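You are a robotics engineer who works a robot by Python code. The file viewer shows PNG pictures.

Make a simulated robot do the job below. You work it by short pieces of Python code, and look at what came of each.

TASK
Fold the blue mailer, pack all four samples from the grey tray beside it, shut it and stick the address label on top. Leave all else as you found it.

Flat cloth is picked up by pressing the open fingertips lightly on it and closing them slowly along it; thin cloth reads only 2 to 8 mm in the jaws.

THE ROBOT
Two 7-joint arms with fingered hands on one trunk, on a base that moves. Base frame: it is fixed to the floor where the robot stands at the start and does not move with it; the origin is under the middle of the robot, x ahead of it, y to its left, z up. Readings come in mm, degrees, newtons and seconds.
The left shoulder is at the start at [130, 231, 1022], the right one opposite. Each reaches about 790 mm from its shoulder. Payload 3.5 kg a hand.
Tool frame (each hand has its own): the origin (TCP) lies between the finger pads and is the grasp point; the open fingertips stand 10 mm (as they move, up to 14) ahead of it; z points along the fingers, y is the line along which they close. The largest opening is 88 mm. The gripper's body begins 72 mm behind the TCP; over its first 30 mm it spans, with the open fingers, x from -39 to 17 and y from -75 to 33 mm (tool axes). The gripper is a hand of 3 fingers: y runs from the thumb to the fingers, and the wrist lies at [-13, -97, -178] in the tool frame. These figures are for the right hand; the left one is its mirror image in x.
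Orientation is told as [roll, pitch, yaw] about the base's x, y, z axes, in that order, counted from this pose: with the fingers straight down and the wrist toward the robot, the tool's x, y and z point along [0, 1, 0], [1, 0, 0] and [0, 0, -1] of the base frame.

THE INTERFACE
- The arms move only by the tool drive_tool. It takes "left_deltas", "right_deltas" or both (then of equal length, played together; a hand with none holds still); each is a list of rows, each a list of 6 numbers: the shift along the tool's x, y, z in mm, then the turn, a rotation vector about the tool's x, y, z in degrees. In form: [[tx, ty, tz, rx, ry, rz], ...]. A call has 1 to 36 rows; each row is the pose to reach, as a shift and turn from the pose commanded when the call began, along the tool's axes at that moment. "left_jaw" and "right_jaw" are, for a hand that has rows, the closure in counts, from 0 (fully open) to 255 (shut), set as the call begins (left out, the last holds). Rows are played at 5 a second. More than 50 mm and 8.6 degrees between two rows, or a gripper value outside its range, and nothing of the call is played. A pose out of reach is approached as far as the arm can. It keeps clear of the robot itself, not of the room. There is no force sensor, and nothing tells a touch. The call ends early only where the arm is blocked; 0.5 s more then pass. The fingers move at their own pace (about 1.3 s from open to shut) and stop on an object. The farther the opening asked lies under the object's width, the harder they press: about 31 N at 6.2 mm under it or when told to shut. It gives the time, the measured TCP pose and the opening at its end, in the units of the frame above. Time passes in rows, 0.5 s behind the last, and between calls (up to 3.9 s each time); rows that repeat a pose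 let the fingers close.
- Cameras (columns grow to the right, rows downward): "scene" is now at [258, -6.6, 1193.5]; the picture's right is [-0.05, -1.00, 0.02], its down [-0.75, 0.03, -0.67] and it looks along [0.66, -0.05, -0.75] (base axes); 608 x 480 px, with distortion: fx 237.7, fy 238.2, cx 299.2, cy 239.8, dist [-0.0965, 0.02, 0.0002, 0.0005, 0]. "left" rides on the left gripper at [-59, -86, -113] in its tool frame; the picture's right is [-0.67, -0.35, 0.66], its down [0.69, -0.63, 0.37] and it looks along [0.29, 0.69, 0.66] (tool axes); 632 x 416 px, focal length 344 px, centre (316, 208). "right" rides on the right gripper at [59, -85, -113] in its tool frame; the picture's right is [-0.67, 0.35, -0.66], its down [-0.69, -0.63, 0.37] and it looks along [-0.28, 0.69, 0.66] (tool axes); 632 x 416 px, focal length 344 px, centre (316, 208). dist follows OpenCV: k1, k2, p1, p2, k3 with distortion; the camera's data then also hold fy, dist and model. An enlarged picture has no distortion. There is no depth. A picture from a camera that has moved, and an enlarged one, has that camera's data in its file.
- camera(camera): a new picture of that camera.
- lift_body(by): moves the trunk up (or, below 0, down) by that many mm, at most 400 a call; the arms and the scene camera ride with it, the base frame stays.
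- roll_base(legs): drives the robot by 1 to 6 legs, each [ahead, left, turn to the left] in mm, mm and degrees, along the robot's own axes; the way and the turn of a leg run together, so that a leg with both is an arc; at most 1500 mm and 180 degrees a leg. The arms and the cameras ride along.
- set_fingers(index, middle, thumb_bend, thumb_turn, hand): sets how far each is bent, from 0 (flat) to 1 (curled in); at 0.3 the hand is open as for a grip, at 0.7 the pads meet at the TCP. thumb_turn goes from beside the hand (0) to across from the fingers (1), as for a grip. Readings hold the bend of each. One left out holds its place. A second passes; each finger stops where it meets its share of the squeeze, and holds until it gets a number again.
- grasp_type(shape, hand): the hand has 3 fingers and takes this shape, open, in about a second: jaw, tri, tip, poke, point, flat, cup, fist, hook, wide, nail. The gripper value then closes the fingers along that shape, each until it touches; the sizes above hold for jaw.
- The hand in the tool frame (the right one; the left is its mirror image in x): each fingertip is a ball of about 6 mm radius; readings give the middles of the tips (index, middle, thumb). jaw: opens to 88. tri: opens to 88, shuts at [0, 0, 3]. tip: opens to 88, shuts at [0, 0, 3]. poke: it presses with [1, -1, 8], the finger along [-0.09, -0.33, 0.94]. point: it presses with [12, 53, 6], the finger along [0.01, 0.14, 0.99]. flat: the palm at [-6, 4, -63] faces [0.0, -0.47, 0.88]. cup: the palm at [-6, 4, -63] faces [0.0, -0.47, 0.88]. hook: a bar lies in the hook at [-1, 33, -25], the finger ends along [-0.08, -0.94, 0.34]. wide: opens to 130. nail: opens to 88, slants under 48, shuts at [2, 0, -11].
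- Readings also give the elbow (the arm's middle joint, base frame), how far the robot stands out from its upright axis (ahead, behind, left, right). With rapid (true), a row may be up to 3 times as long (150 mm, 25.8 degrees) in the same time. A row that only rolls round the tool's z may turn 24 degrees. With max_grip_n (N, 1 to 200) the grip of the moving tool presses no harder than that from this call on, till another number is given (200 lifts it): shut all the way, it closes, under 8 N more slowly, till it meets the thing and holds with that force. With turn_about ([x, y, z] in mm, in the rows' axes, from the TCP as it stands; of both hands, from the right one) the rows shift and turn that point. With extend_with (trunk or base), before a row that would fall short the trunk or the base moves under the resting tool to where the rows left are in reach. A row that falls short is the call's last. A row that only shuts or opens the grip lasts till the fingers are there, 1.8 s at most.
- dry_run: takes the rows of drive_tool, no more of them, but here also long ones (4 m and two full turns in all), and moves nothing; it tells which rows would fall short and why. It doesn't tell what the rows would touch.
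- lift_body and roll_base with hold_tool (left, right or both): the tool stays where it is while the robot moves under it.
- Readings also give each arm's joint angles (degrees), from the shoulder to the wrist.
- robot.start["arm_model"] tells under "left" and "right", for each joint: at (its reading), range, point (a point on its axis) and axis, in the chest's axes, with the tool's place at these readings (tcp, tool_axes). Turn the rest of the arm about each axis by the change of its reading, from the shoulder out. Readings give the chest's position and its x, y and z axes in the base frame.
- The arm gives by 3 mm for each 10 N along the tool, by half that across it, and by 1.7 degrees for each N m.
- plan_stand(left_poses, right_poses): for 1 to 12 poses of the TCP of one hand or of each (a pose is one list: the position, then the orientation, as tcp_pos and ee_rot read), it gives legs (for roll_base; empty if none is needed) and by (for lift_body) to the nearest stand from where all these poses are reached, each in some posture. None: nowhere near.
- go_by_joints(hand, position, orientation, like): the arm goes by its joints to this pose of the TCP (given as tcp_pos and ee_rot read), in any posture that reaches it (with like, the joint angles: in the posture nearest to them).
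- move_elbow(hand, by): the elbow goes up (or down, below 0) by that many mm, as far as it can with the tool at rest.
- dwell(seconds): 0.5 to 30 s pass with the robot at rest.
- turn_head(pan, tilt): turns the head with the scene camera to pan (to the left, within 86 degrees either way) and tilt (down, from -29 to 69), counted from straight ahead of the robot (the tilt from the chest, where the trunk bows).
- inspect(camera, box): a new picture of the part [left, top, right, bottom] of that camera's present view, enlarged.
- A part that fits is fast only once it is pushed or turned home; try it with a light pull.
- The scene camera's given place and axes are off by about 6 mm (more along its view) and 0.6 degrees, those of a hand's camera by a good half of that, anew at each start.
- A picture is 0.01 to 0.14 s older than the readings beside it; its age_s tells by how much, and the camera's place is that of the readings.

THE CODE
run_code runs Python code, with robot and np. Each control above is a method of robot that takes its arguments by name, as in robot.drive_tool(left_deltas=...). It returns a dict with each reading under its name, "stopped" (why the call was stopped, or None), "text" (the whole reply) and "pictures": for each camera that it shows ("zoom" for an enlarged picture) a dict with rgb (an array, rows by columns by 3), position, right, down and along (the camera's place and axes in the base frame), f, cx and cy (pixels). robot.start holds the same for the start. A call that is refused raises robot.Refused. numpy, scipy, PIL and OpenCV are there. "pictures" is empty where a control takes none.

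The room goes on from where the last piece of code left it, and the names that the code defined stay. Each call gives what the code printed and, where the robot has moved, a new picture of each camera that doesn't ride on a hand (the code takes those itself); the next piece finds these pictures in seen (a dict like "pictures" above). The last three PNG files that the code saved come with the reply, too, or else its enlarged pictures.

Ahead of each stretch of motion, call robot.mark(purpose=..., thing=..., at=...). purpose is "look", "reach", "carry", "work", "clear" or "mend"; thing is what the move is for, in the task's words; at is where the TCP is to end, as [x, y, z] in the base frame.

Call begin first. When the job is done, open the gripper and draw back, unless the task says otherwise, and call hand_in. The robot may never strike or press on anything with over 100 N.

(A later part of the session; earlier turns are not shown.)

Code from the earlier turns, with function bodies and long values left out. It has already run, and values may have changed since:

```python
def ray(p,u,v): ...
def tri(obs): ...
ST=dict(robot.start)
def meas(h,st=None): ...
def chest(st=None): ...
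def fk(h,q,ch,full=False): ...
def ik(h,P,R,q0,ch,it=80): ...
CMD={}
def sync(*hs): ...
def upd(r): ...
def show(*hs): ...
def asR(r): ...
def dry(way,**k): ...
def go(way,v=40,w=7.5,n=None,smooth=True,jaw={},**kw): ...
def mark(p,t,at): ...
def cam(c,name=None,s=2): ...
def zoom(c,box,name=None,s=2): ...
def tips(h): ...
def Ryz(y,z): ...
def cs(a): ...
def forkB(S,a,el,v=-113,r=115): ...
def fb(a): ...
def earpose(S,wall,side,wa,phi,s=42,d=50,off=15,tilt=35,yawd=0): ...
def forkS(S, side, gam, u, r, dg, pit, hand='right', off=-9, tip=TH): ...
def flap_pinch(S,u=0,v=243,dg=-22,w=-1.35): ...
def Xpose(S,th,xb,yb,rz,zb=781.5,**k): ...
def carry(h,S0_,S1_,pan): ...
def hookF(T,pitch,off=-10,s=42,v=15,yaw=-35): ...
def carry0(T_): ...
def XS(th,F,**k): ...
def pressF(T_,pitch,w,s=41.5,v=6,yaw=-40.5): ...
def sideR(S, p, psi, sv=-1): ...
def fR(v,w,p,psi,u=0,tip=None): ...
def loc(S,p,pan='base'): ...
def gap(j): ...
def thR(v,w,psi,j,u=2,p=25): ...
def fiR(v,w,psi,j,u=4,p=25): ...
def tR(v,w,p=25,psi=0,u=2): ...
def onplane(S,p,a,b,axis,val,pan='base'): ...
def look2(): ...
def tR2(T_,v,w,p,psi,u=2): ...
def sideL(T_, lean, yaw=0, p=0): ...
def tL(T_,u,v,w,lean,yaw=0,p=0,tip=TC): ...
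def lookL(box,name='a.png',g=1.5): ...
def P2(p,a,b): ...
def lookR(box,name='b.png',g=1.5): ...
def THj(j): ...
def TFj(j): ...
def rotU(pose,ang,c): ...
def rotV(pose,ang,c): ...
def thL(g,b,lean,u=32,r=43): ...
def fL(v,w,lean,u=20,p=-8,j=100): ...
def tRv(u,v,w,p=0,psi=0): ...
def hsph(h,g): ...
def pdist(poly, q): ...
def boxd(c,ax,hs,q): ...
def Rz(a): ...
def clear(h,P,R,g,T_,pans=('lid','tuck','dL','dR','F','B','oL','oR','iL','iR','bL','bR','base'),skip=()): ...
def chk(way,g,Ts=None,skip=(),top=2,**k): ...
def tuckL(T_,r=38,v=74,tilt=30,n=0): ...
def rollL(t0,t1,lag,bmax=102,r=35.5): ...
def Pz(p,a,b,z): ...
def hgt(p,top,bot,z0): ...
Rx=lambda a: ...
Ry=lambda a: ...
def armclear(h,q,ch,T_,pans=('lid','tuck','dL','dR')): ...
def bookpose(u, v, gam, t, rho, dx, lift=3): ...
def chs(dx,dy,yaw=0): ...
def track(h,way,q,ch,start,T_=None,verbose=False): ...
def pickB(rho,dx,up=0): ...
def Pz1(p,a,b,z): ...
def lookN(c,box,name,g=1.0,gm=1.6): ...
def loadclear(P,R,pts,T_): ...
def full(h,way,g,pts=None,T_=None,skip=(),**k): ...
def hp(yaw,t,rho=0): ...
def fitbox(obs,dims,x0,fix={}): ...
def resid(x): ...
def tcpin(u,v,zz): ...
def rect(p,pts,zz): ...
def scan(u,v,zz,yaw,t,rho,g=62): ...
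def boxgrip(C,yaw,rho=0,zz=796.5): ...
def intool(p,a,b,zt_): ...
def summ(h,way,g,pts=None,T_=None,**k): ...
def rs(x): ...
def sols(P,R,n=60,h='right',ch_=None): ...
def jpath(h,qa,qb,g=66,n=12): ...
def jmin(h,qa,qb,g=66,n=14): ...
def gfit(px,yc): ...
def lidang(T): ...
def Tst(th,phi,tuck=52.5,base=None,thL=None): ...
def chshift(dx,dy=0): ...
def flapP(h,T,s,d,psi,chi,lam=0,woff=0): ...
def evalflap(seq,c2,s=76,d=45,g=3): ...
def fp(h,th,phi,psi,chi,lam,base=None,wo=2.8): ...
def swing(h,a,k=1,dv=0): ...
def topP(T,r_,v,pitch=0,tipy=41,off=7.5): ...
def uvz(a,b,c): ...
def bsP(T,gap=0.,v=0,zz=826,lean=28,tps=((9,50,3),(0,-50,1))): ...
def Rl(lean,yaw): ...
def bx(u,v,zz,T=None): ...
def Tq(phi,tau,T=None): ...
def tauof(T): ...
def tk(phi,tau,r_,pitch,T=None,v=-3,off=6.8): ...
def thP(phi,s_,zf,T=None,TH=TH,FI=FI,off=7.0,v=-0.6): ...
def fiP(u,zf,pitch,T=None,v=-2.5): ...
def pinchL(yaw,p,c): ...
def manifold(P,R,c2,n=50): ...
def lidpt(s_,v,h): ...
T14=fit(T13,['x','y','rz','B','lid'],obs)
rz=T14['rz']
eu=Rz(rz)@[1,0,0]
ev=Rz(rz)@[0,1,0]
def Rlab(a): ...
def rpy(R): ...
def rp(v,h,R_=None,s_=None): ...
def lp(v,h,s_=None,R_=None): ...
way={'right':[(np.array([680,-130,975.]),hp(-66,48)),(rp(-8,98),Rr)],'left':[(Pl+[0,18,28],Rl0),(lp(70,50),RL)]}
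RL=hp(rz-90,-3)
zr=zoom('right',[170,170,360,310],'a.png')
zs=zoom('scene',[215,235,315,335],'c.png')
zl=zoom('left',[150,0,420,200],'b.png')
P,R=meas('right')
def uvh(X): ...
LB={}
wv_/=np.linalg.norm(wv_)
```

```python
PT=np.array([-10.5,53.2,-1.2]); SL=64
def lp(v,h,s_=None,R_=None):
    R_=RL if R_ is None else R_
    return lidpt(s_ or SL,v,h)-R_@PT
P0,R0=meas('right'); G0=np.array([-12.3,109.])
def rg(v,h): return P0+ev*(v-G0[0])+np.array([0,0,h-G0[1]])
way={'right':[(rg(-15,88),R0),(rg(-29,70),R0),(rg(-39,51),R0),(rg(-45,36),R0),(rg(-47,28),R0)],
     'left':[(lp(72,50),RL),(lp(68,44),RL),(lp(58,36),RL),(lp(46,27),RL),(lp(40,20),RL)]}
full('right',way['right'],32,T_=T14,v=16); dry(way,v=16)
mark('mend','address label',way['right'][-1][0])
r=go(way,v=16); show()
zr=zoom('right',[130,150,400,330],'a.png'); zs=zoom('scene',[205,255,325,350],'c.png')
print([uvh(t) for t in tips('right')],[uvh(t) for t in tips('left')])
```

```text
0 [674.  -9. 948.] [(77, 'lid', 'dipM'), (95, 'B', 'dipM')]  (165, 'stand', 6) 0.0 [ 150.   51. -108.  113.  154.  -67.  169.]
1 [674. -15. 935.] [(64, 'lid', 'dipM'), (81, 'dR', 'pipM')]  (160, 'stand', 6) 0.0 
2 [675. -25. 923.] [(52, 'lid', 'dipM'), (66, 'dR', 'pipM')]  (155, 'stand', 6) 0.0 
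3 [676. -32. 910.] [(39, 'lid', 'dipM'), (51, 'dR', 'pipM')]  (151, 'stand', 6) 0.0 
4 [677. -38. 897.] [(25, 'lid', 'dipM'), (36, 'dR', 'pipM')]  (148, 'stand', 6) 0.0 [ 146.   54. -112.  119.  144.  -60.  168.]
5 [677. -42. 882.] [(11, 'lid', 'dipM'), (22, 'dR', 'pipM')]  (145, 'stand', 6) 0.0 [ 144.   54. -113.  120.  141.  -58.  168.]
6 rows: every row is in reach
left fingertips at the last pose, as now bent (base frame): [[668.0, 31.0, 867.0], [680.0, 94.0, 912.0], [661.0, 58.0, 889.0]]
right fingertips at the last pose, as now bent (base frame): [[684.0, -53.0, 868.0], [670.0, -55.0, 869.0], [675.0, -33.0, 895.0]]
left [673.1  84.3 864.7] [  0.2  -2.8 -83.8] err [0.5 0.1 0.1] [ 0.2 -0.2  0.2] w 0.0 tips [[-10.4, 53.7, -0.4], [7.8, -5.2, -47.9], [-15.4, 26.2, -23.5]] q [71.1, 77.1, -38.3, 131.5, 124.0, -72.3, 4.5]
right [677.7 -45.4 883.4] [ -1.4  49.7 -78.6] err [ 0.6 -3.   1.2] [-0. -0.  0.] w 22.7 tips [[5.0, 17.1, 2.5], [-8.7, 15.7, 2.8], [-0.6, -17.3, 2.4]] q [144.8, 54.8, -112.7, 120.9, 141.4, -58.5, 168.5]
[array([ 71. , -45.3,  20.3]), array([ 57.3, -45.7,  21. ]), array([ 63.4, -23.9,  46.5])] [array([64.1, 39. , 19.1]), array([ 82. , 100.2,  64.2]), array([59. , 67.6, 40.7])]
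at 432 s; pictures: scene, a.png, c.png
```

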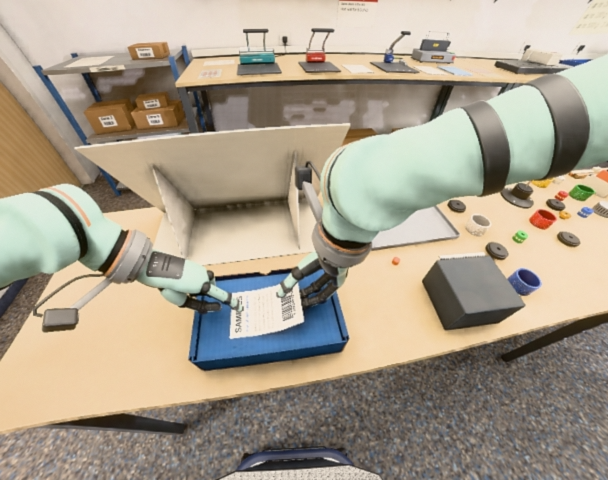

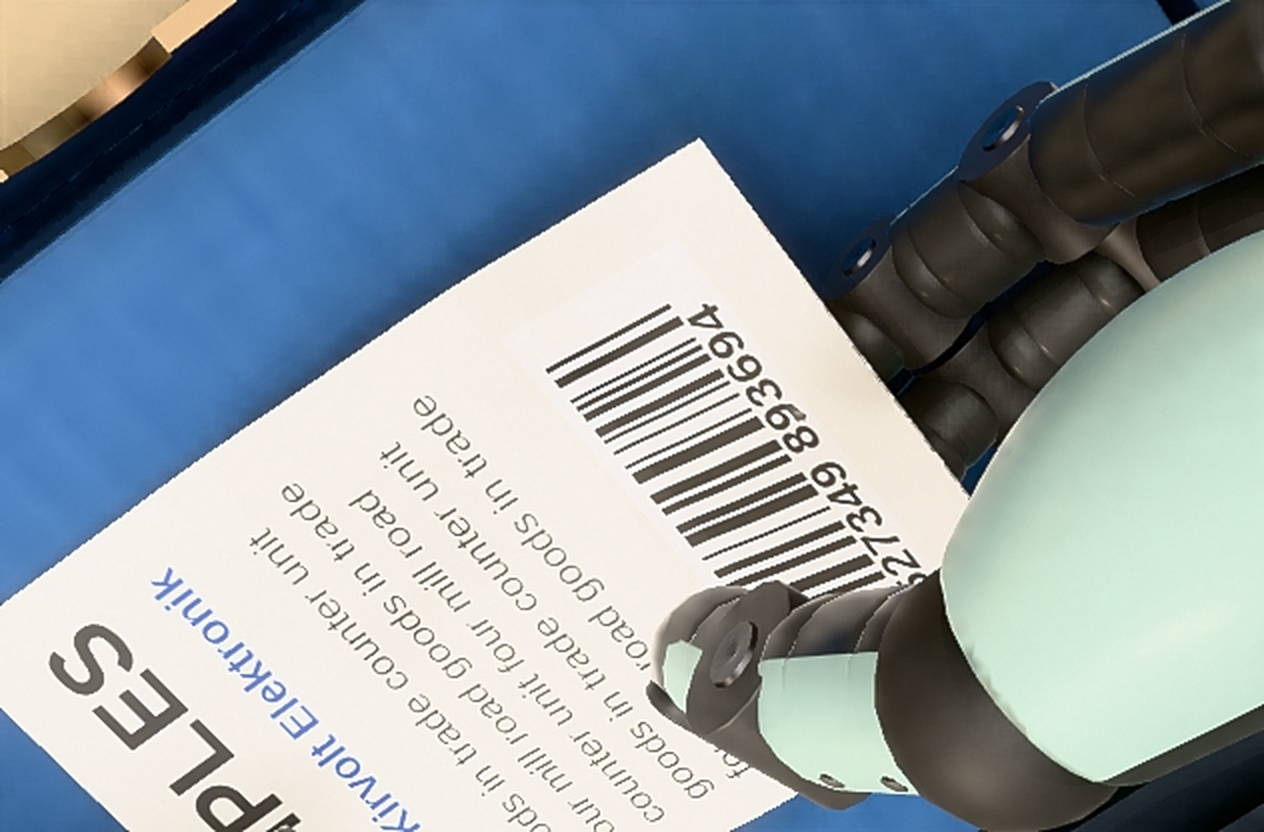

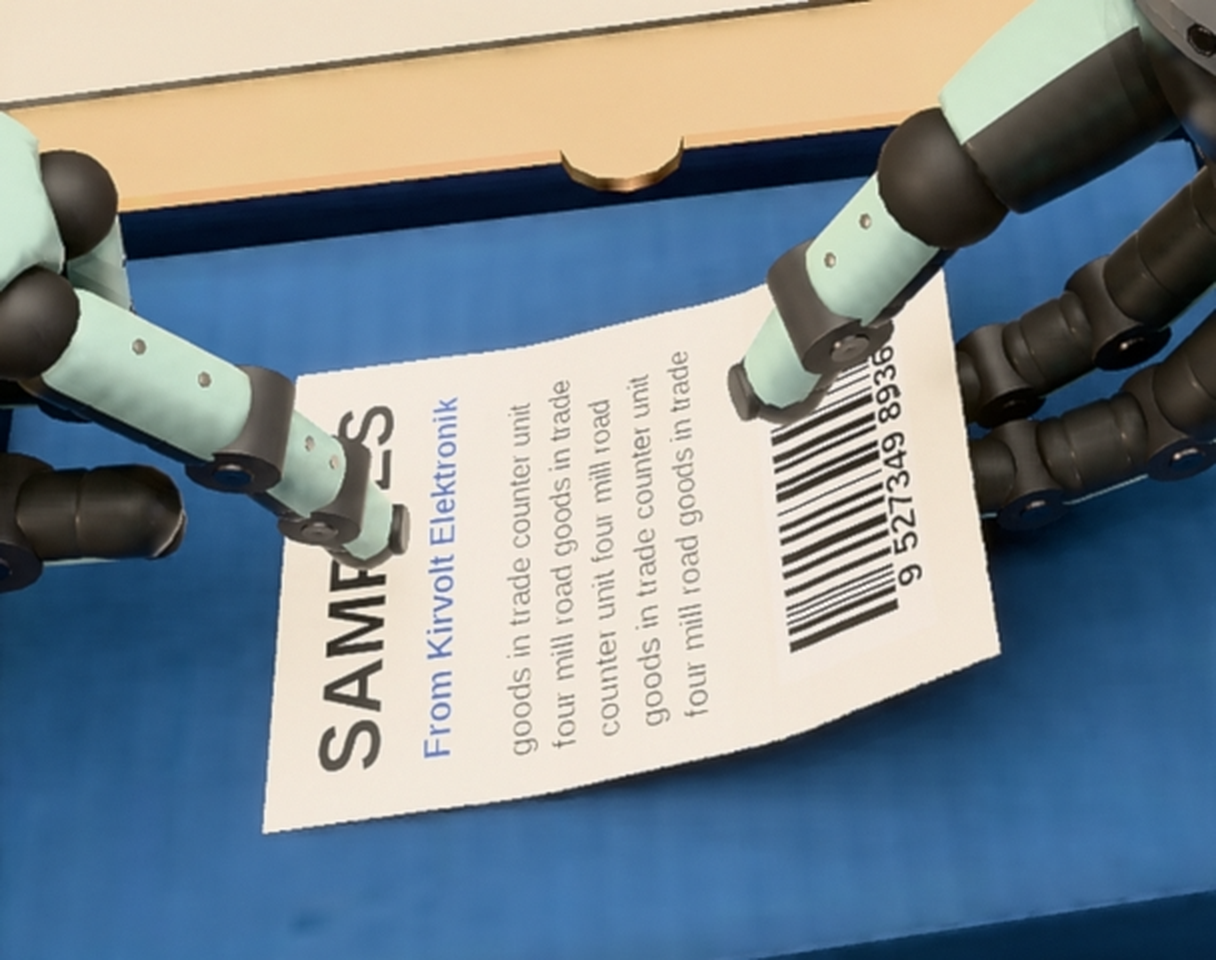

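```python
def labmeas(): pass
mark('work','address label',lp(39,8))
r=go({'left':[(lp(39,7),RL),(lp(39,0),RL)]},v=[10,4]); show('left'); print([uvh(t) for t in tips('left')])
zs1=zoom('scene',[205,255,325,350],'a.png')
```

```text
left [673.5  83.8 848. ] [  0.1  -3.9 -83.5] err [0.8 0.6 3.4] [-0.9 -0.2  0.5] w 0.0 tips [[-10.6, 54.2, -1.3], [7.8, -5.2, -47.9], [-15.4, 26.2, -23.5]] q [67.8, 76.0, -38.6, 131.3, 120.8, -69.9, 2.5]
[array([64.5, 38.1,  4.4]), array([ 82.4, 100.7,  47.4]), array([59.5, 67.5, 24.5])]
at 434 s; pictures: scene, a.png
```

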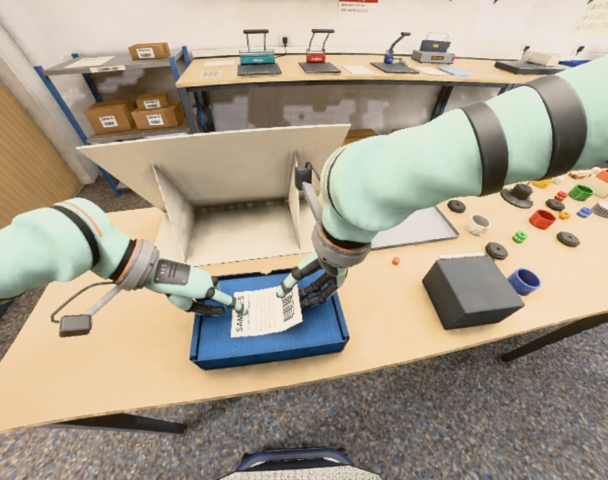

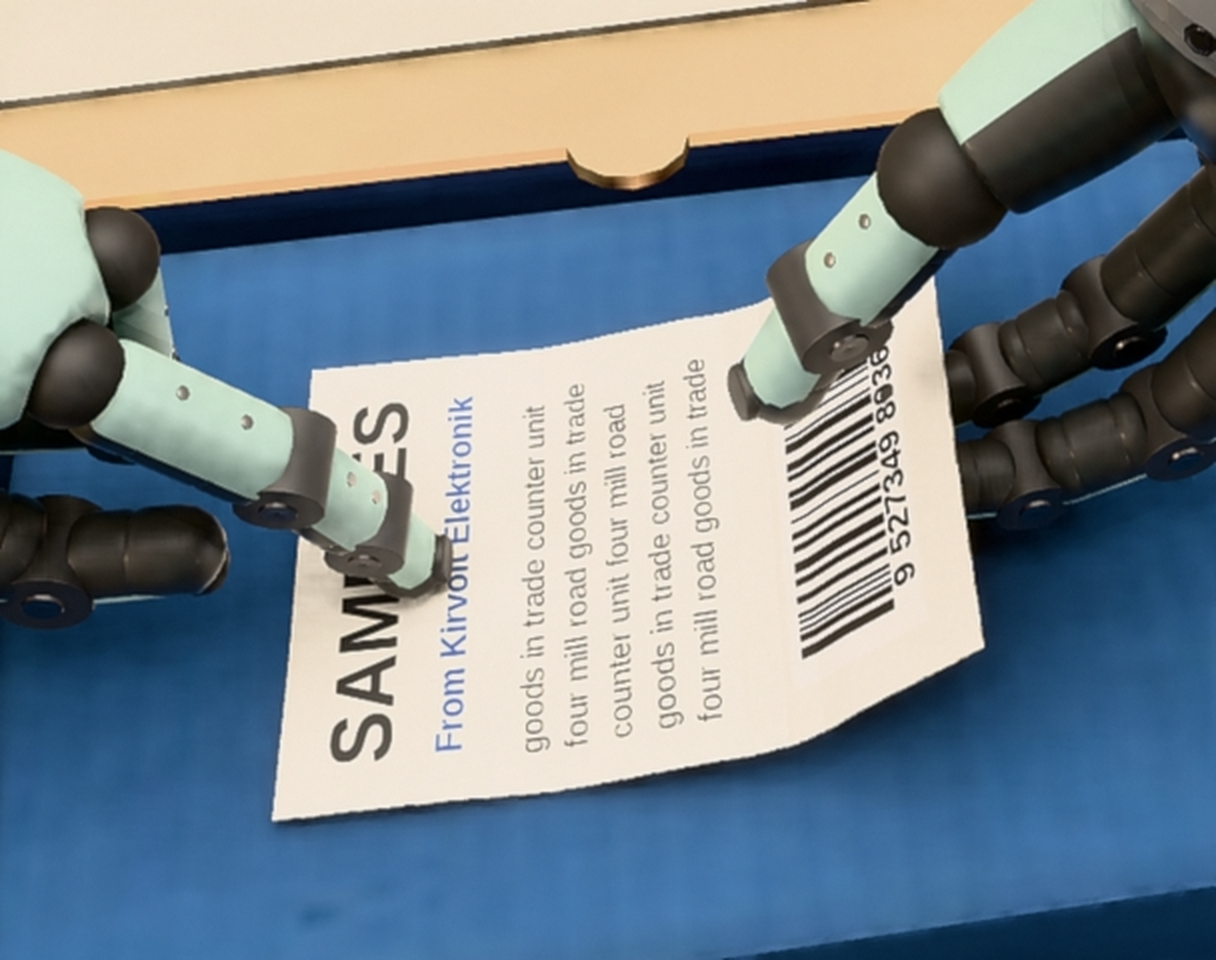

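```python
z1=zoom('right',[255,205,345,275],'a.png'); z2=zoom('scene',[215,280,275,340],'b.png'); z3=zoom('left',[250,60,460,260],'c.png')
```

```text
at 434 s; pictures: a.png, b.png, c.png
```

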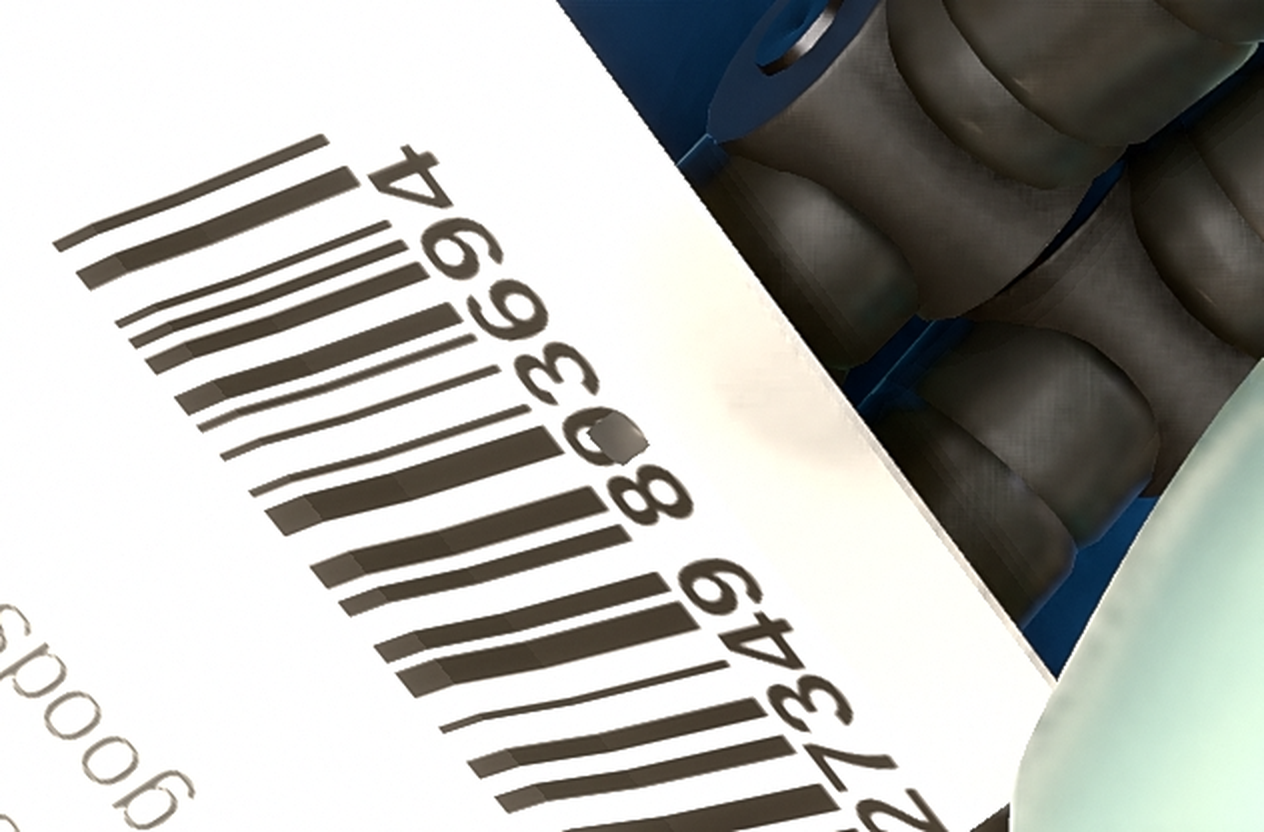

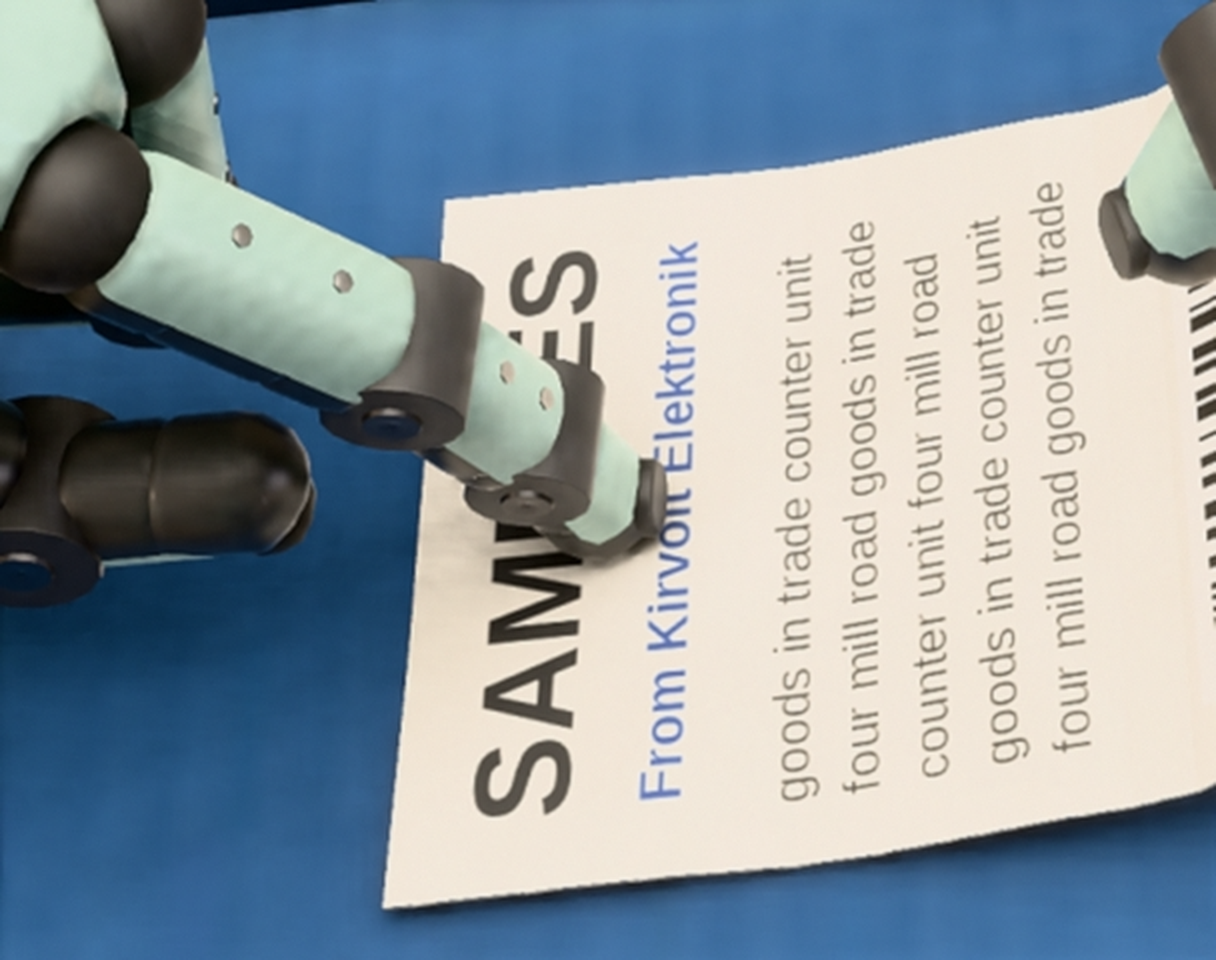

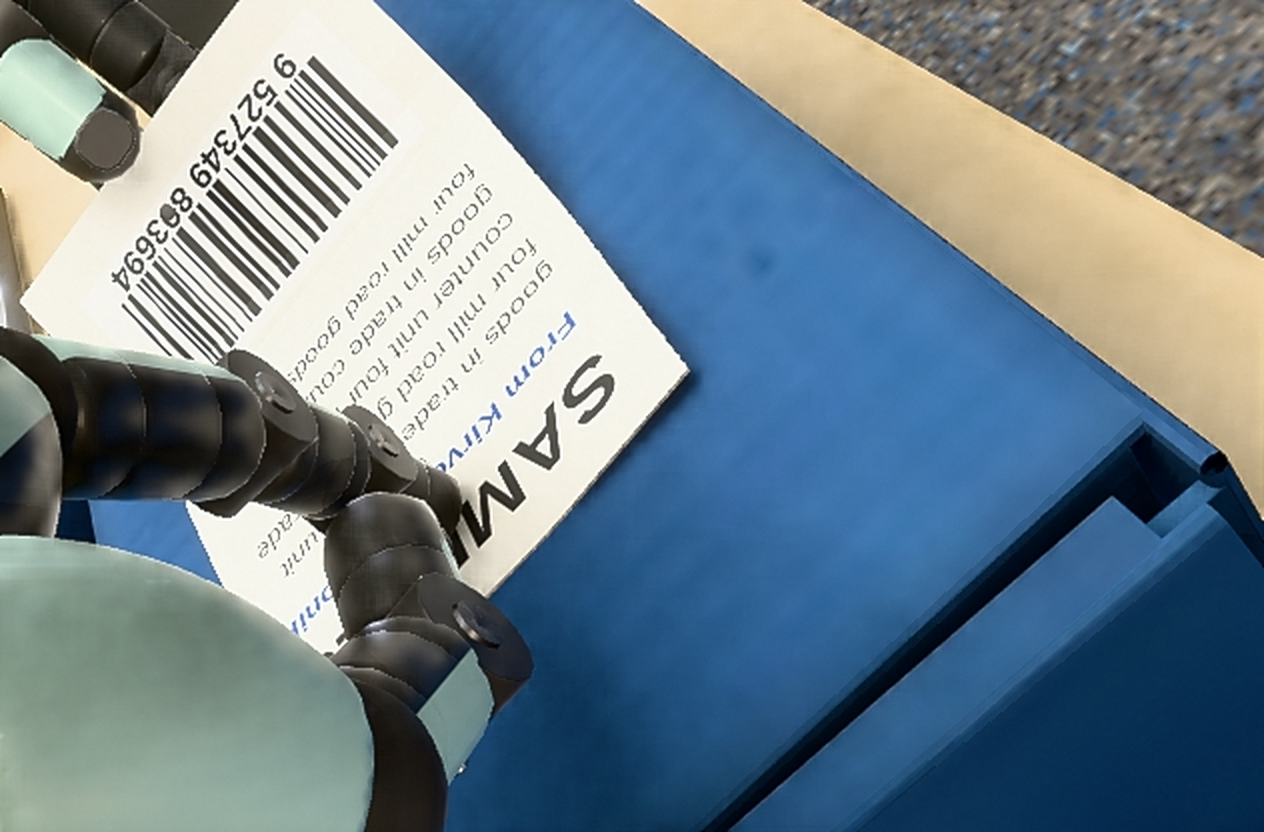

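```python
mark('work','address label',lp(-3,4))
r=go({'left':[(lp(38,15),RL),(lp(20,21),RL),(lp(0,17),RL),(lp(-2,6),RL),(lp(-2,-4),RL)]},v=[15,20,20,8,5]); show(); print([uvh(t) for t in tips('left')])
zs2=zoom('scene',[205,255,325,350],'a.png'); z1=zoom('right',[130,150,400,330],'b.png')
```

```text
left [677.5  43.7 845.4] [  0.   -4.4 -83.5] err [0.5 0.8 4.8] [-1.4 -0.2  0.4] w 0.0 tips [[-11.8, 57.2, -1.7], [7.8, -5.2, -47.9], [-15.4, 26.2, -23.5]] q [73.5, 68.0, -43.6, 130.1, 114.1, -70.9, 10.6]
right [675.1 -44.9 884.7] [ -1.5  49.5 -78.5] err [-2.  -2.5  2.5] [-0.2  0.   0.2] w 22.1 tips [[5.7, 16.2, 3.5], [-8.7, 15.7, 2.8], [-0.6, -17.3, 2.4]] q [144.6, 54.7, -112.7, 120.7, 141.4, -58.5, 168.4]
[array([63.1, -5.1,  2.9]), array([82.2, 60.8, 44.7]), array([59.3, 27.4, 22.2])]
at 436 s; pictures: scene, a.png, b.png
```

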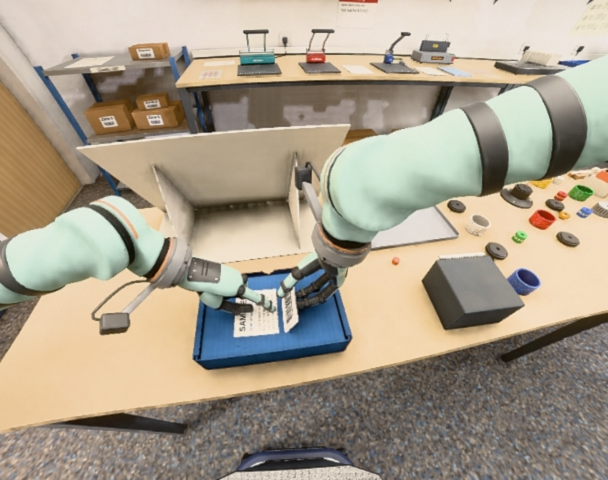

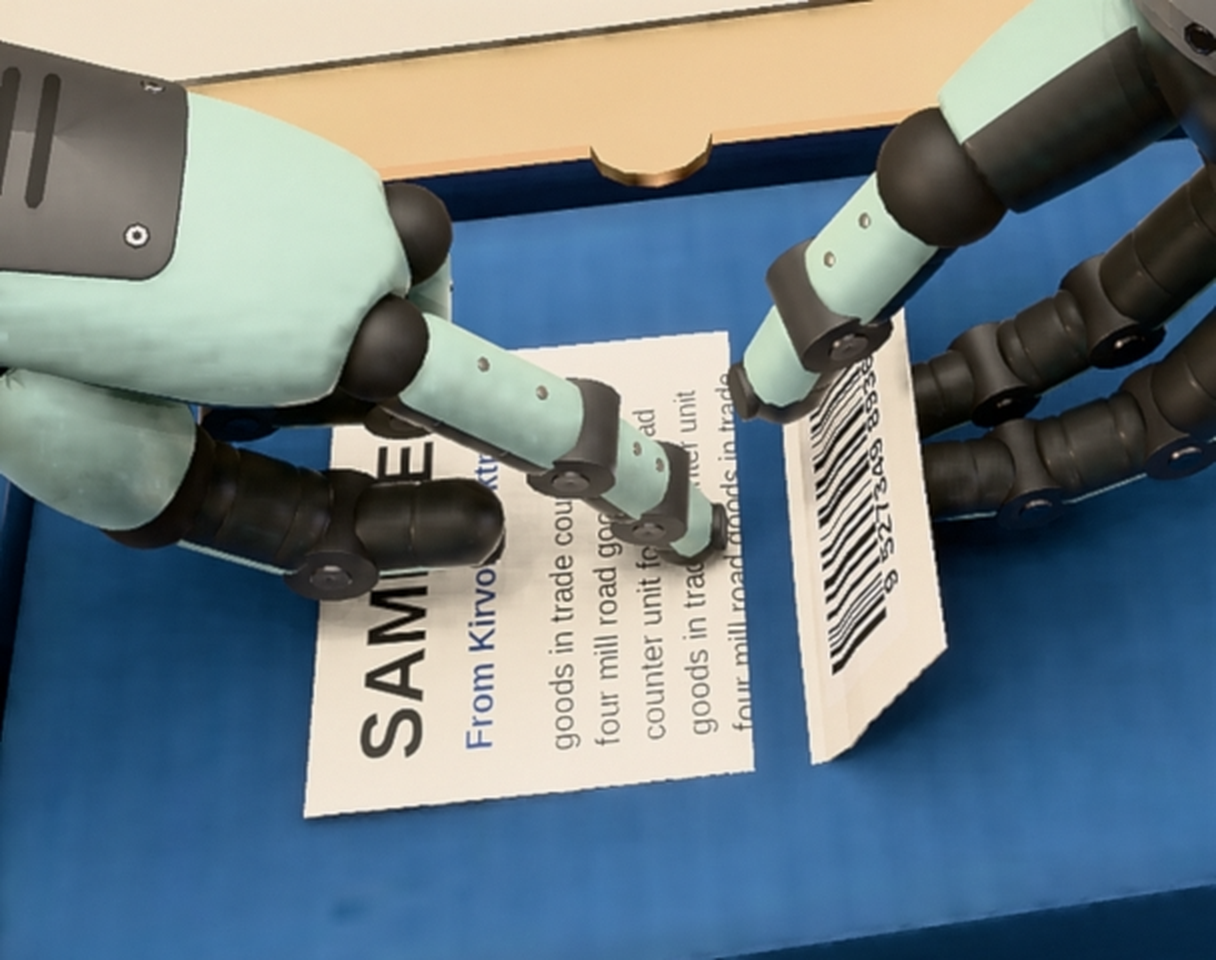

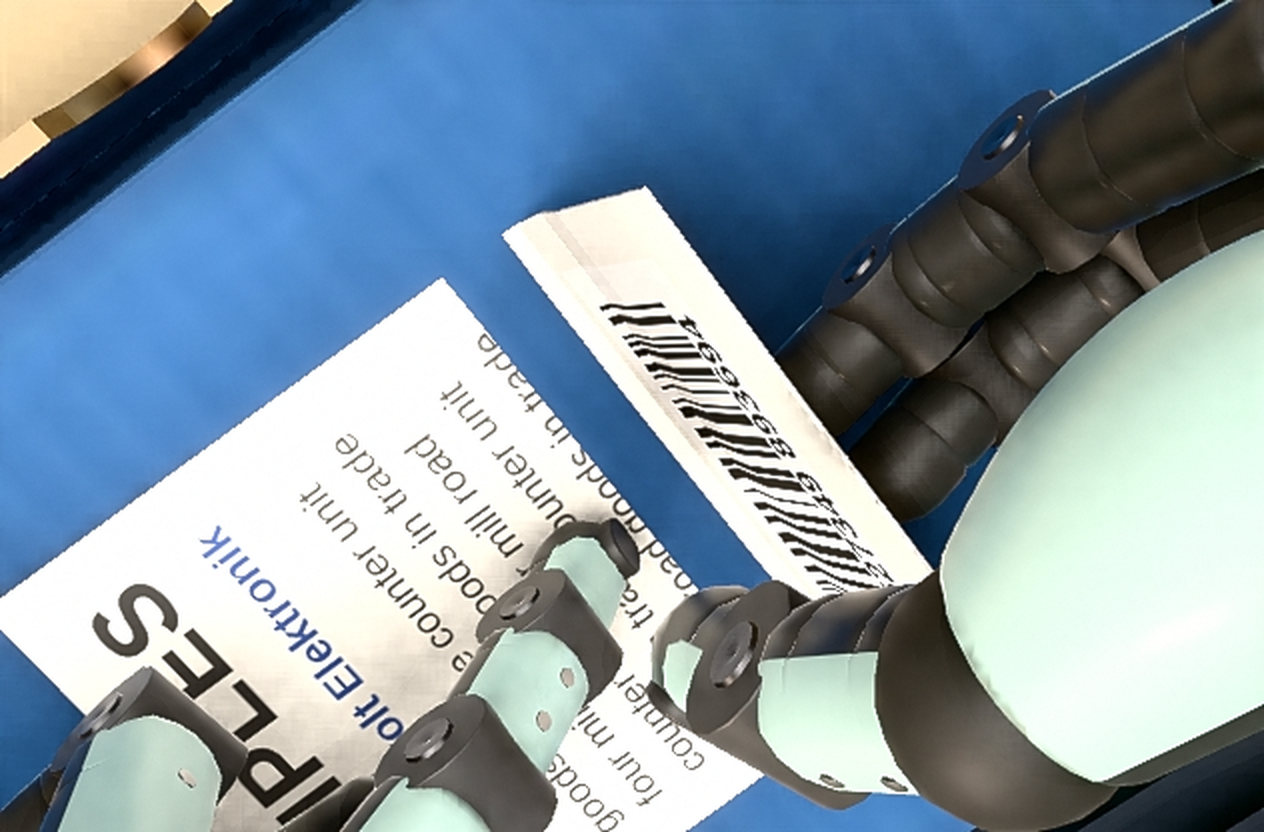

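```python
Pr,Rr0=CMD['right']
mark('clear','address label',Pr-ev*9+[0,0,-3])
r=go({'right':[(Pr-ev*9+[0,0,-3],Rr0)]},v=3.2); show(); print([uvh(t) for t in tips('right')])
zs3=zoom('scene',[205,255,325,350],'a.png'); z1=zoom('right',[130,150,400,330],'b.png')
```

```text
left [677.6  41.3 846.3] [ -0.1  -4.5 -83.5] err [ 0.6 -1.6  5.7] [-1.5 -0.1  0.4] w 0.0 tips [[-11.8, 56.2, -0.6], [7.8, -5.2, -47.9], [-15.4, 26.2, -23.5]] q [73.5, 68.0, -43.5, 130.1, 114.1, -70.8, 10.7]
right [678.5 -53.2 879.1] [ -1.4  49.6 -78.5] err [ 0.5 -1.8 -0.1] [-0.1 -0.   0.1] w 22.1 tips [[5.7, 16.2, 3.5], [-8.7, 15.7, 2.8], [-0.6, -17.3, 2.4]] q [144.1, 56.0, -113.4, 121.5, 140.4, -58.4, 167.8]
[array([ 71.6, -51.8,  16.1]), array([ 57.3, -53.6,  16.7]), array([ 63.4, -31.7,  42.2])]
at 437 s; pictures: scene, a.png, b.png
```

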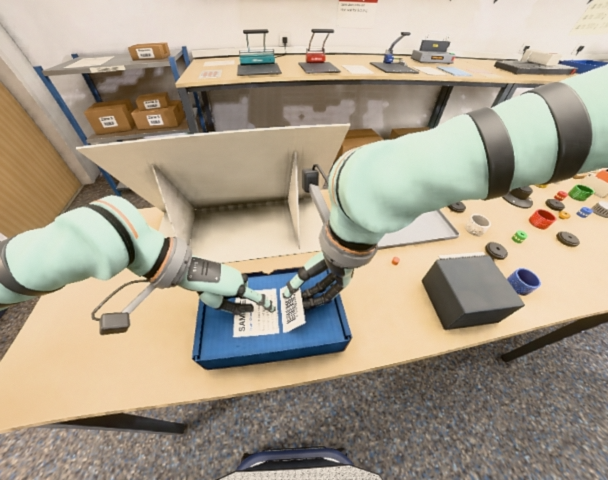

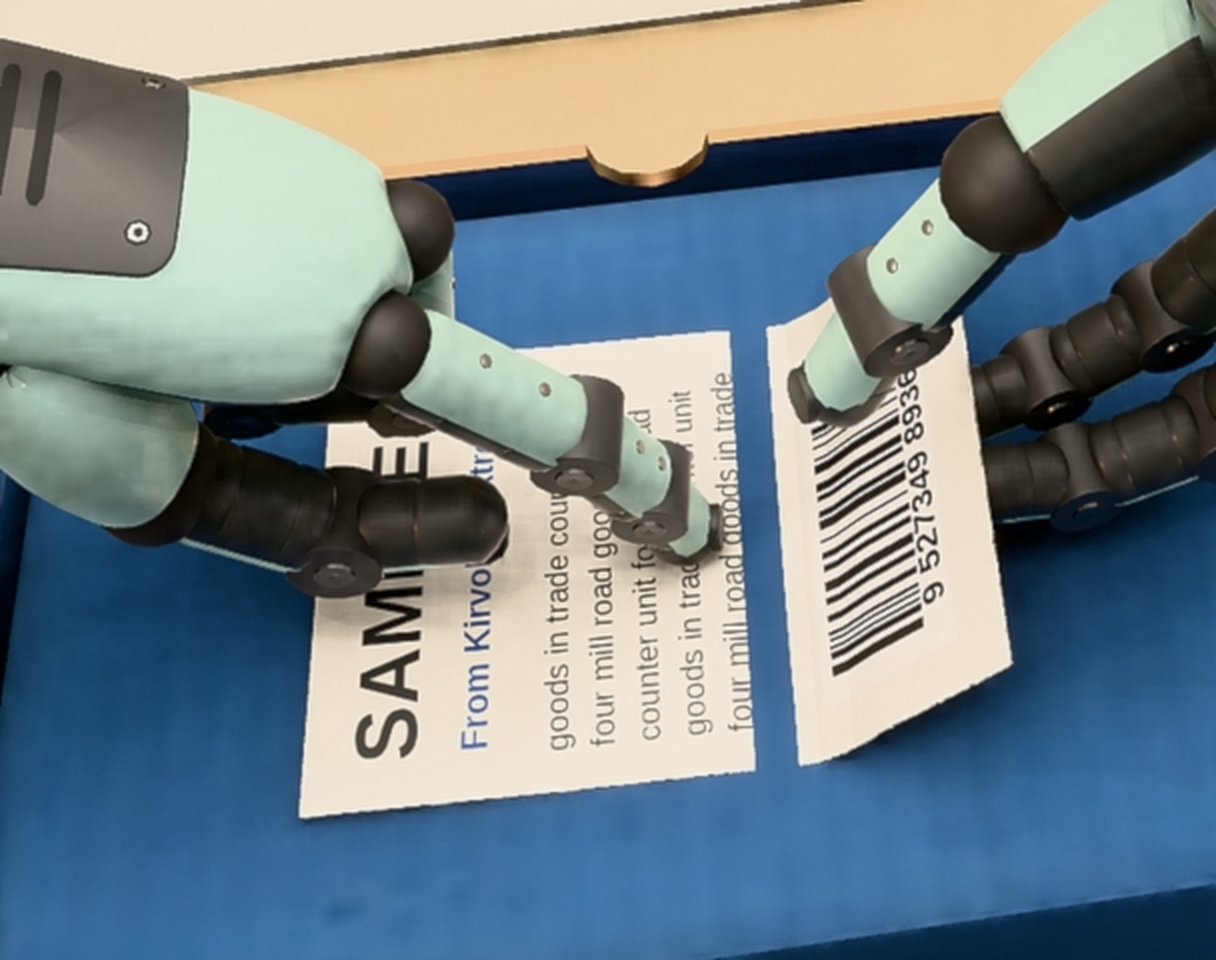

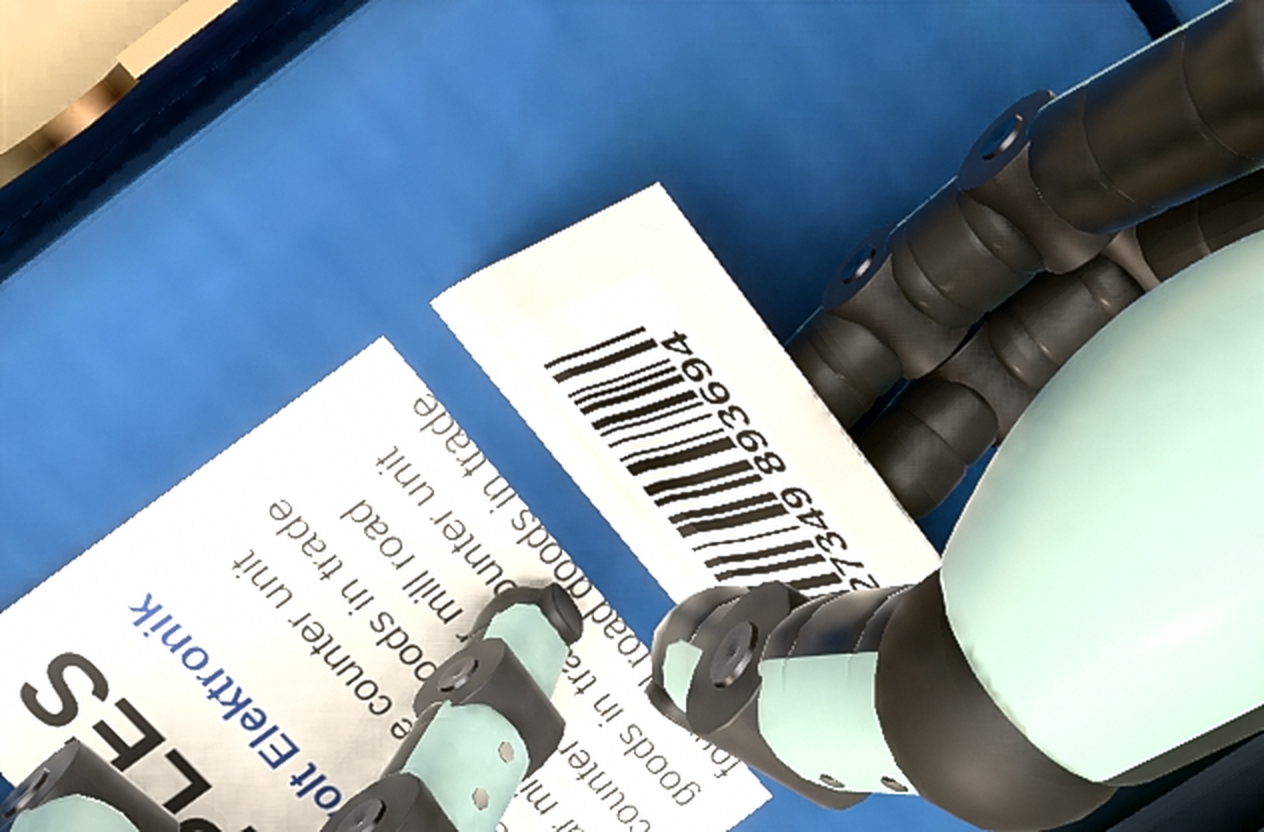

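```python
Pr,Rr0=CMD['right']
mark('clear','address label',Pr-ev*32+[0,0,6])
r=go({'right':[(Pr-ev*14,Rr0),(Pr-ev*32+[0,0,6],Rr0)]},v=[5,10]); show(); print([uvh(t) for t in tips('right')])
zs3=zoom('scene',[205,255,325,350],'a.png'); z1=zoom('right',[100,150,400,350],'b.png')
```

```text
left [676.7  40.7 847.6] [ -0.1  -4.6 -83.5] err [-0.3 -2.2  7. ] [-1.6 -0.1  0.4] w 0.0 tips [[-11.5, 53.0, -1.2], [7.8, -5.2, -47.9], [-15.4, 26.2, -23.5]] q [73.6, 67.8, -43.5, 130.1, 114.0, -70.7, 11.0]
right [682.4 -87.7 886.3] [ -1.4  49.6 -78.5] err [ 1.  -4.5  1.1] [-0.1 -0.   0.1] w 22.1 tips [[5.7, 16.2, 3.5], [-8.7, 15.7, 2.8], [-0.6, -17.3, 2.4]] q [144.2, 62.5, -114.6, 123.4, 141.1, -61.6, 164.8]
[array([ 71.8, -86.5,  23.3]), array([ 57.5, -88.3,  23.9]), array([ 63.6, -66.4,  49.4])]
at 439 s; pictures: scene, a.png, b.png
```

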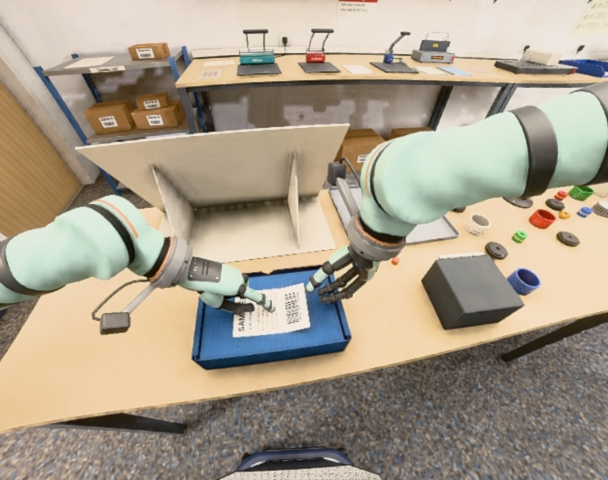

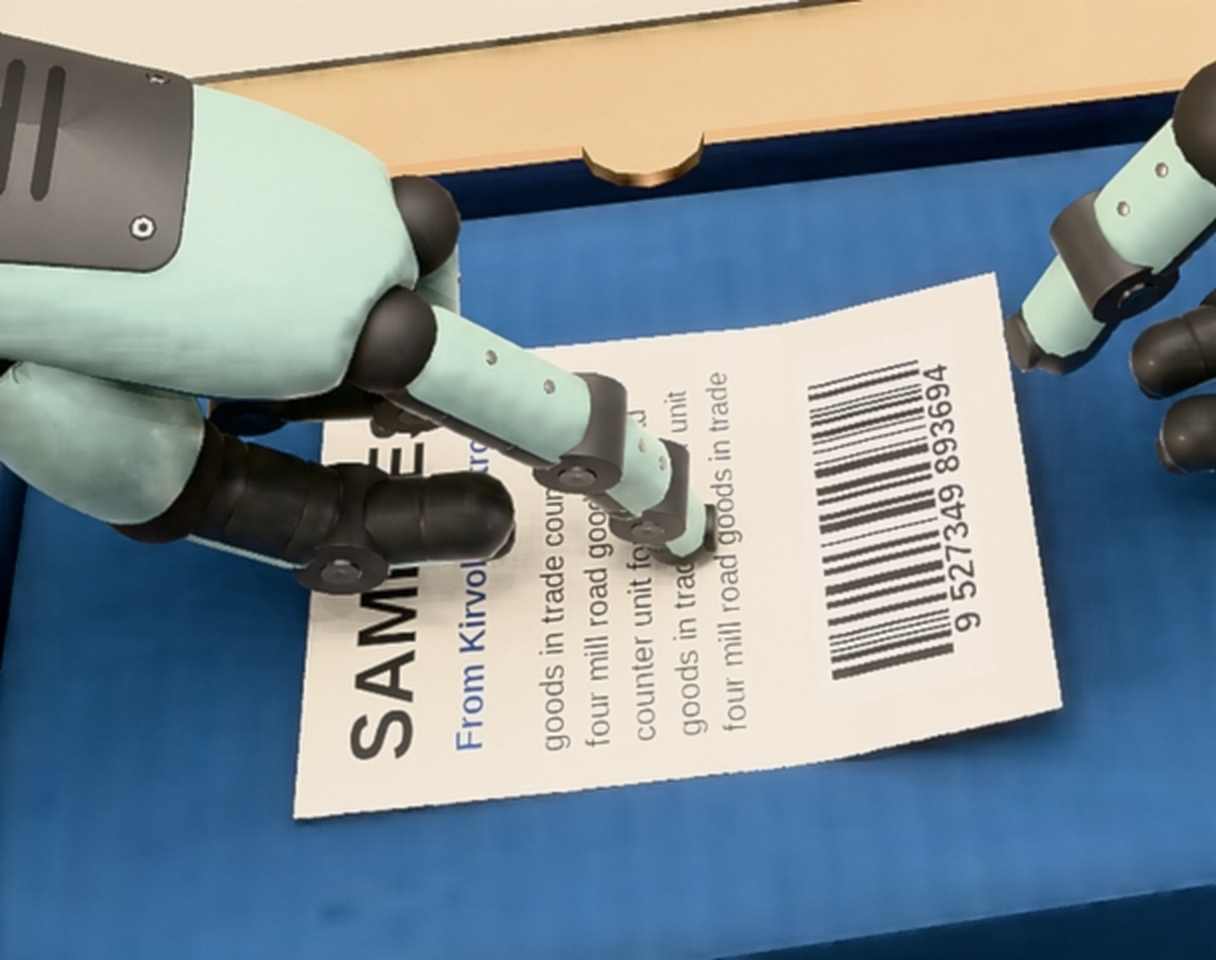

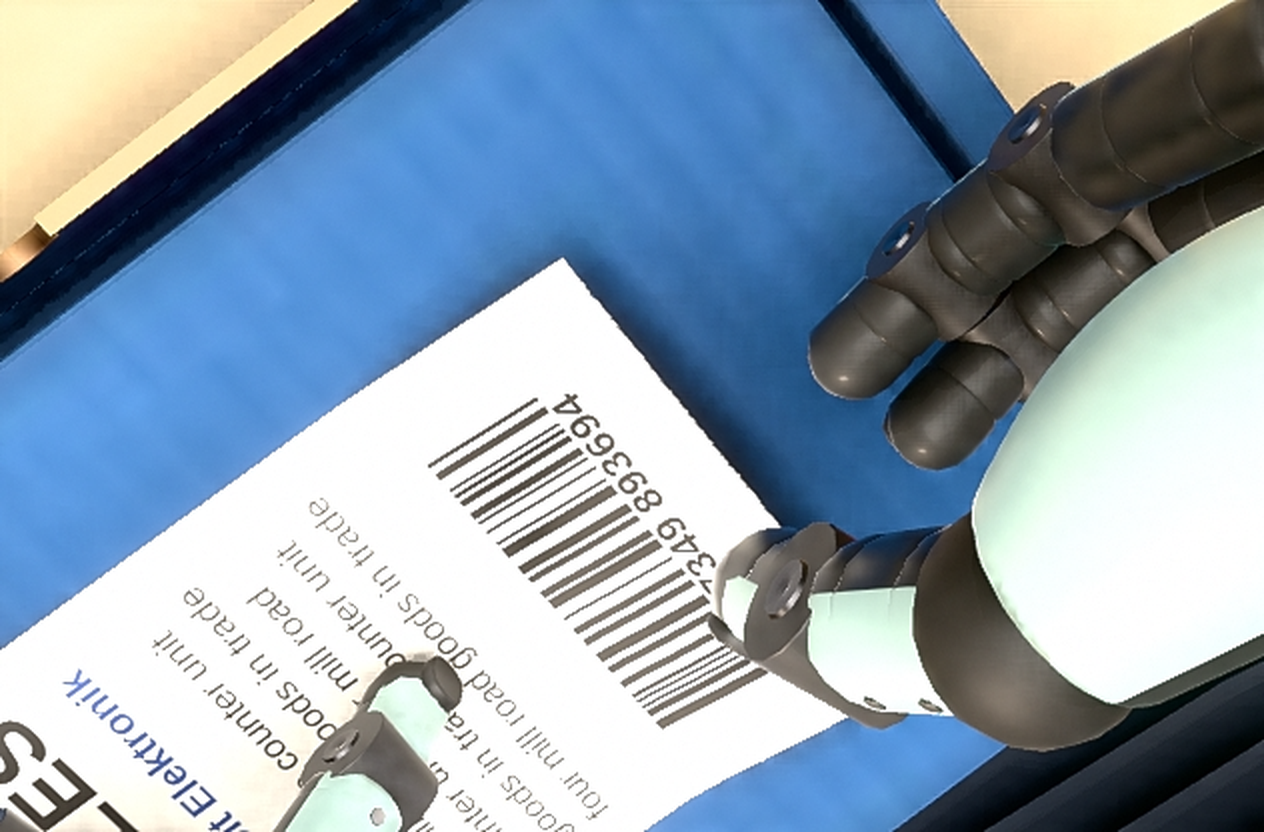

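```python
Pr,Rr0=CMD['right']
way={'left':[(lp(-3,17),RL),(lp(-20,25),RL),(lp(-38,20),RL),(lp(-40,6),RL),(lp(-40,-3),RL)],
     'right':[(Pr+[2,-22,26],Rr0),(Pr+[0,-52,50],hp(-73,47)),(Pr+[-5,-85,70],hp(-66,44)),(Pr+[-12,-115,84],hp(-59,41)),(Pr+[-20,-140,95],hp(-52,38))]}
dry(way,v=[25,25,25,20,15])
q=np.array(ST['left_joint angles']);ch=chest()
for p,r in way['left']:
    q,e=ik('left',p,r,q,ch); print(p.round(0),q.round(0),round(e,1),fk('left',q,ch,True)[2][3].round(0))
print(ST['left_elbow'])
```

```text
9 rows: every row is in reach
left fingertips at the last pose, as now bent (base frame): [[676.0, -49.0, 845.0], [689.0, 15.0, 889.0], [670.0, -20.0, 865.0]]
right fingertips at the last pose, as now bent (base frame): [[672.0, -232.0, 969.0], [661.0, -240.0, 969.0], [653.0, -214.0, 990.0]]
[677.  42. 862.] [ 77.  68. -44. 129. 117. -73.  12.] 0.0 [582. 413. 974.]
[679.  25. 870.] [ 80.  65. -46. 128. 117. -75.  15.] 0.0 [596. 399. 977.]
[681.   7. 865.] [ 81.  62. -48. 127. 114. -75.  17.] 0.0 [609. 384. 971.]
[681.   5. 851.] [ 80.  61. -48. 127. 111. -74.  17.] 0.0 [608. 383. 962.]
[681.   5. 842.] [ 78.  60. -49. 127. 110. -73.  16.] 0.1 [607. 383. 956.]
[577.2, 416.2, 963.9]
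at 439 s; pictures: scene
```

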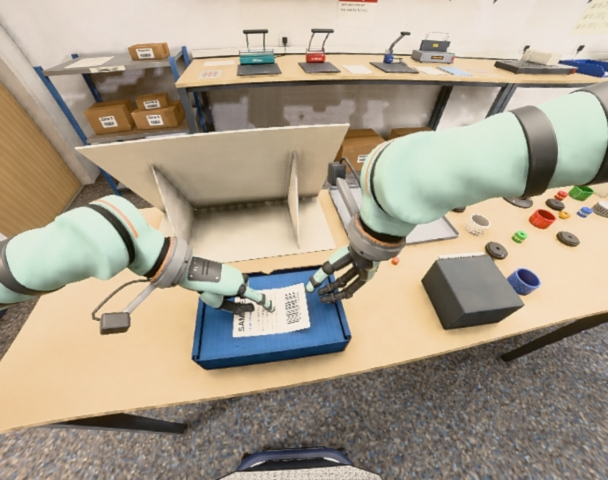

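```python
mark('work','address label',lp(-40,4))
r=go(way,v=[25,25,25,20,13]); show(); print([uvh(t) for t in tips('left')])
zs3=zoom('scene',[205,255,325,350],'a.png'); pr=cam('right','b.png')
```

```text
left [683.    5.7 847.6] [  0.   -4.2 -83.6] err [2.1 0.2 6. ] [-1.2 -0.1  0.3] w 0.0 tips [[-12.0, 55.4, -1.7], [7.8, -5.2, -47.9], [-14.6, 25.5, -22.5]] q [78.6, 61.2, -47.7, 127.6, 109.9, -72.1, 16.6]
right [ 660.9 -226.   980.7] [ -0.5  37.8 -52.5] err [-0.5 -2.8  0.5] [-0.4  0.2 -0.2] w 22.1 tips [[5.7, 16.2, 3.5], [-8.7, 15.7, 2.8], [-0.6, -17.3, 2.4]] q [155.5, 85.9, -112.1, 123.3, 157.5, -103.5, 144.5]
[array([ 64.3, -41.7,   4.8]), array([83.7, 22.2, 47. ]), array([ 61.5, -10.4,  23.3])]
at 442 s; pictures: scene, a.png, b.png
```

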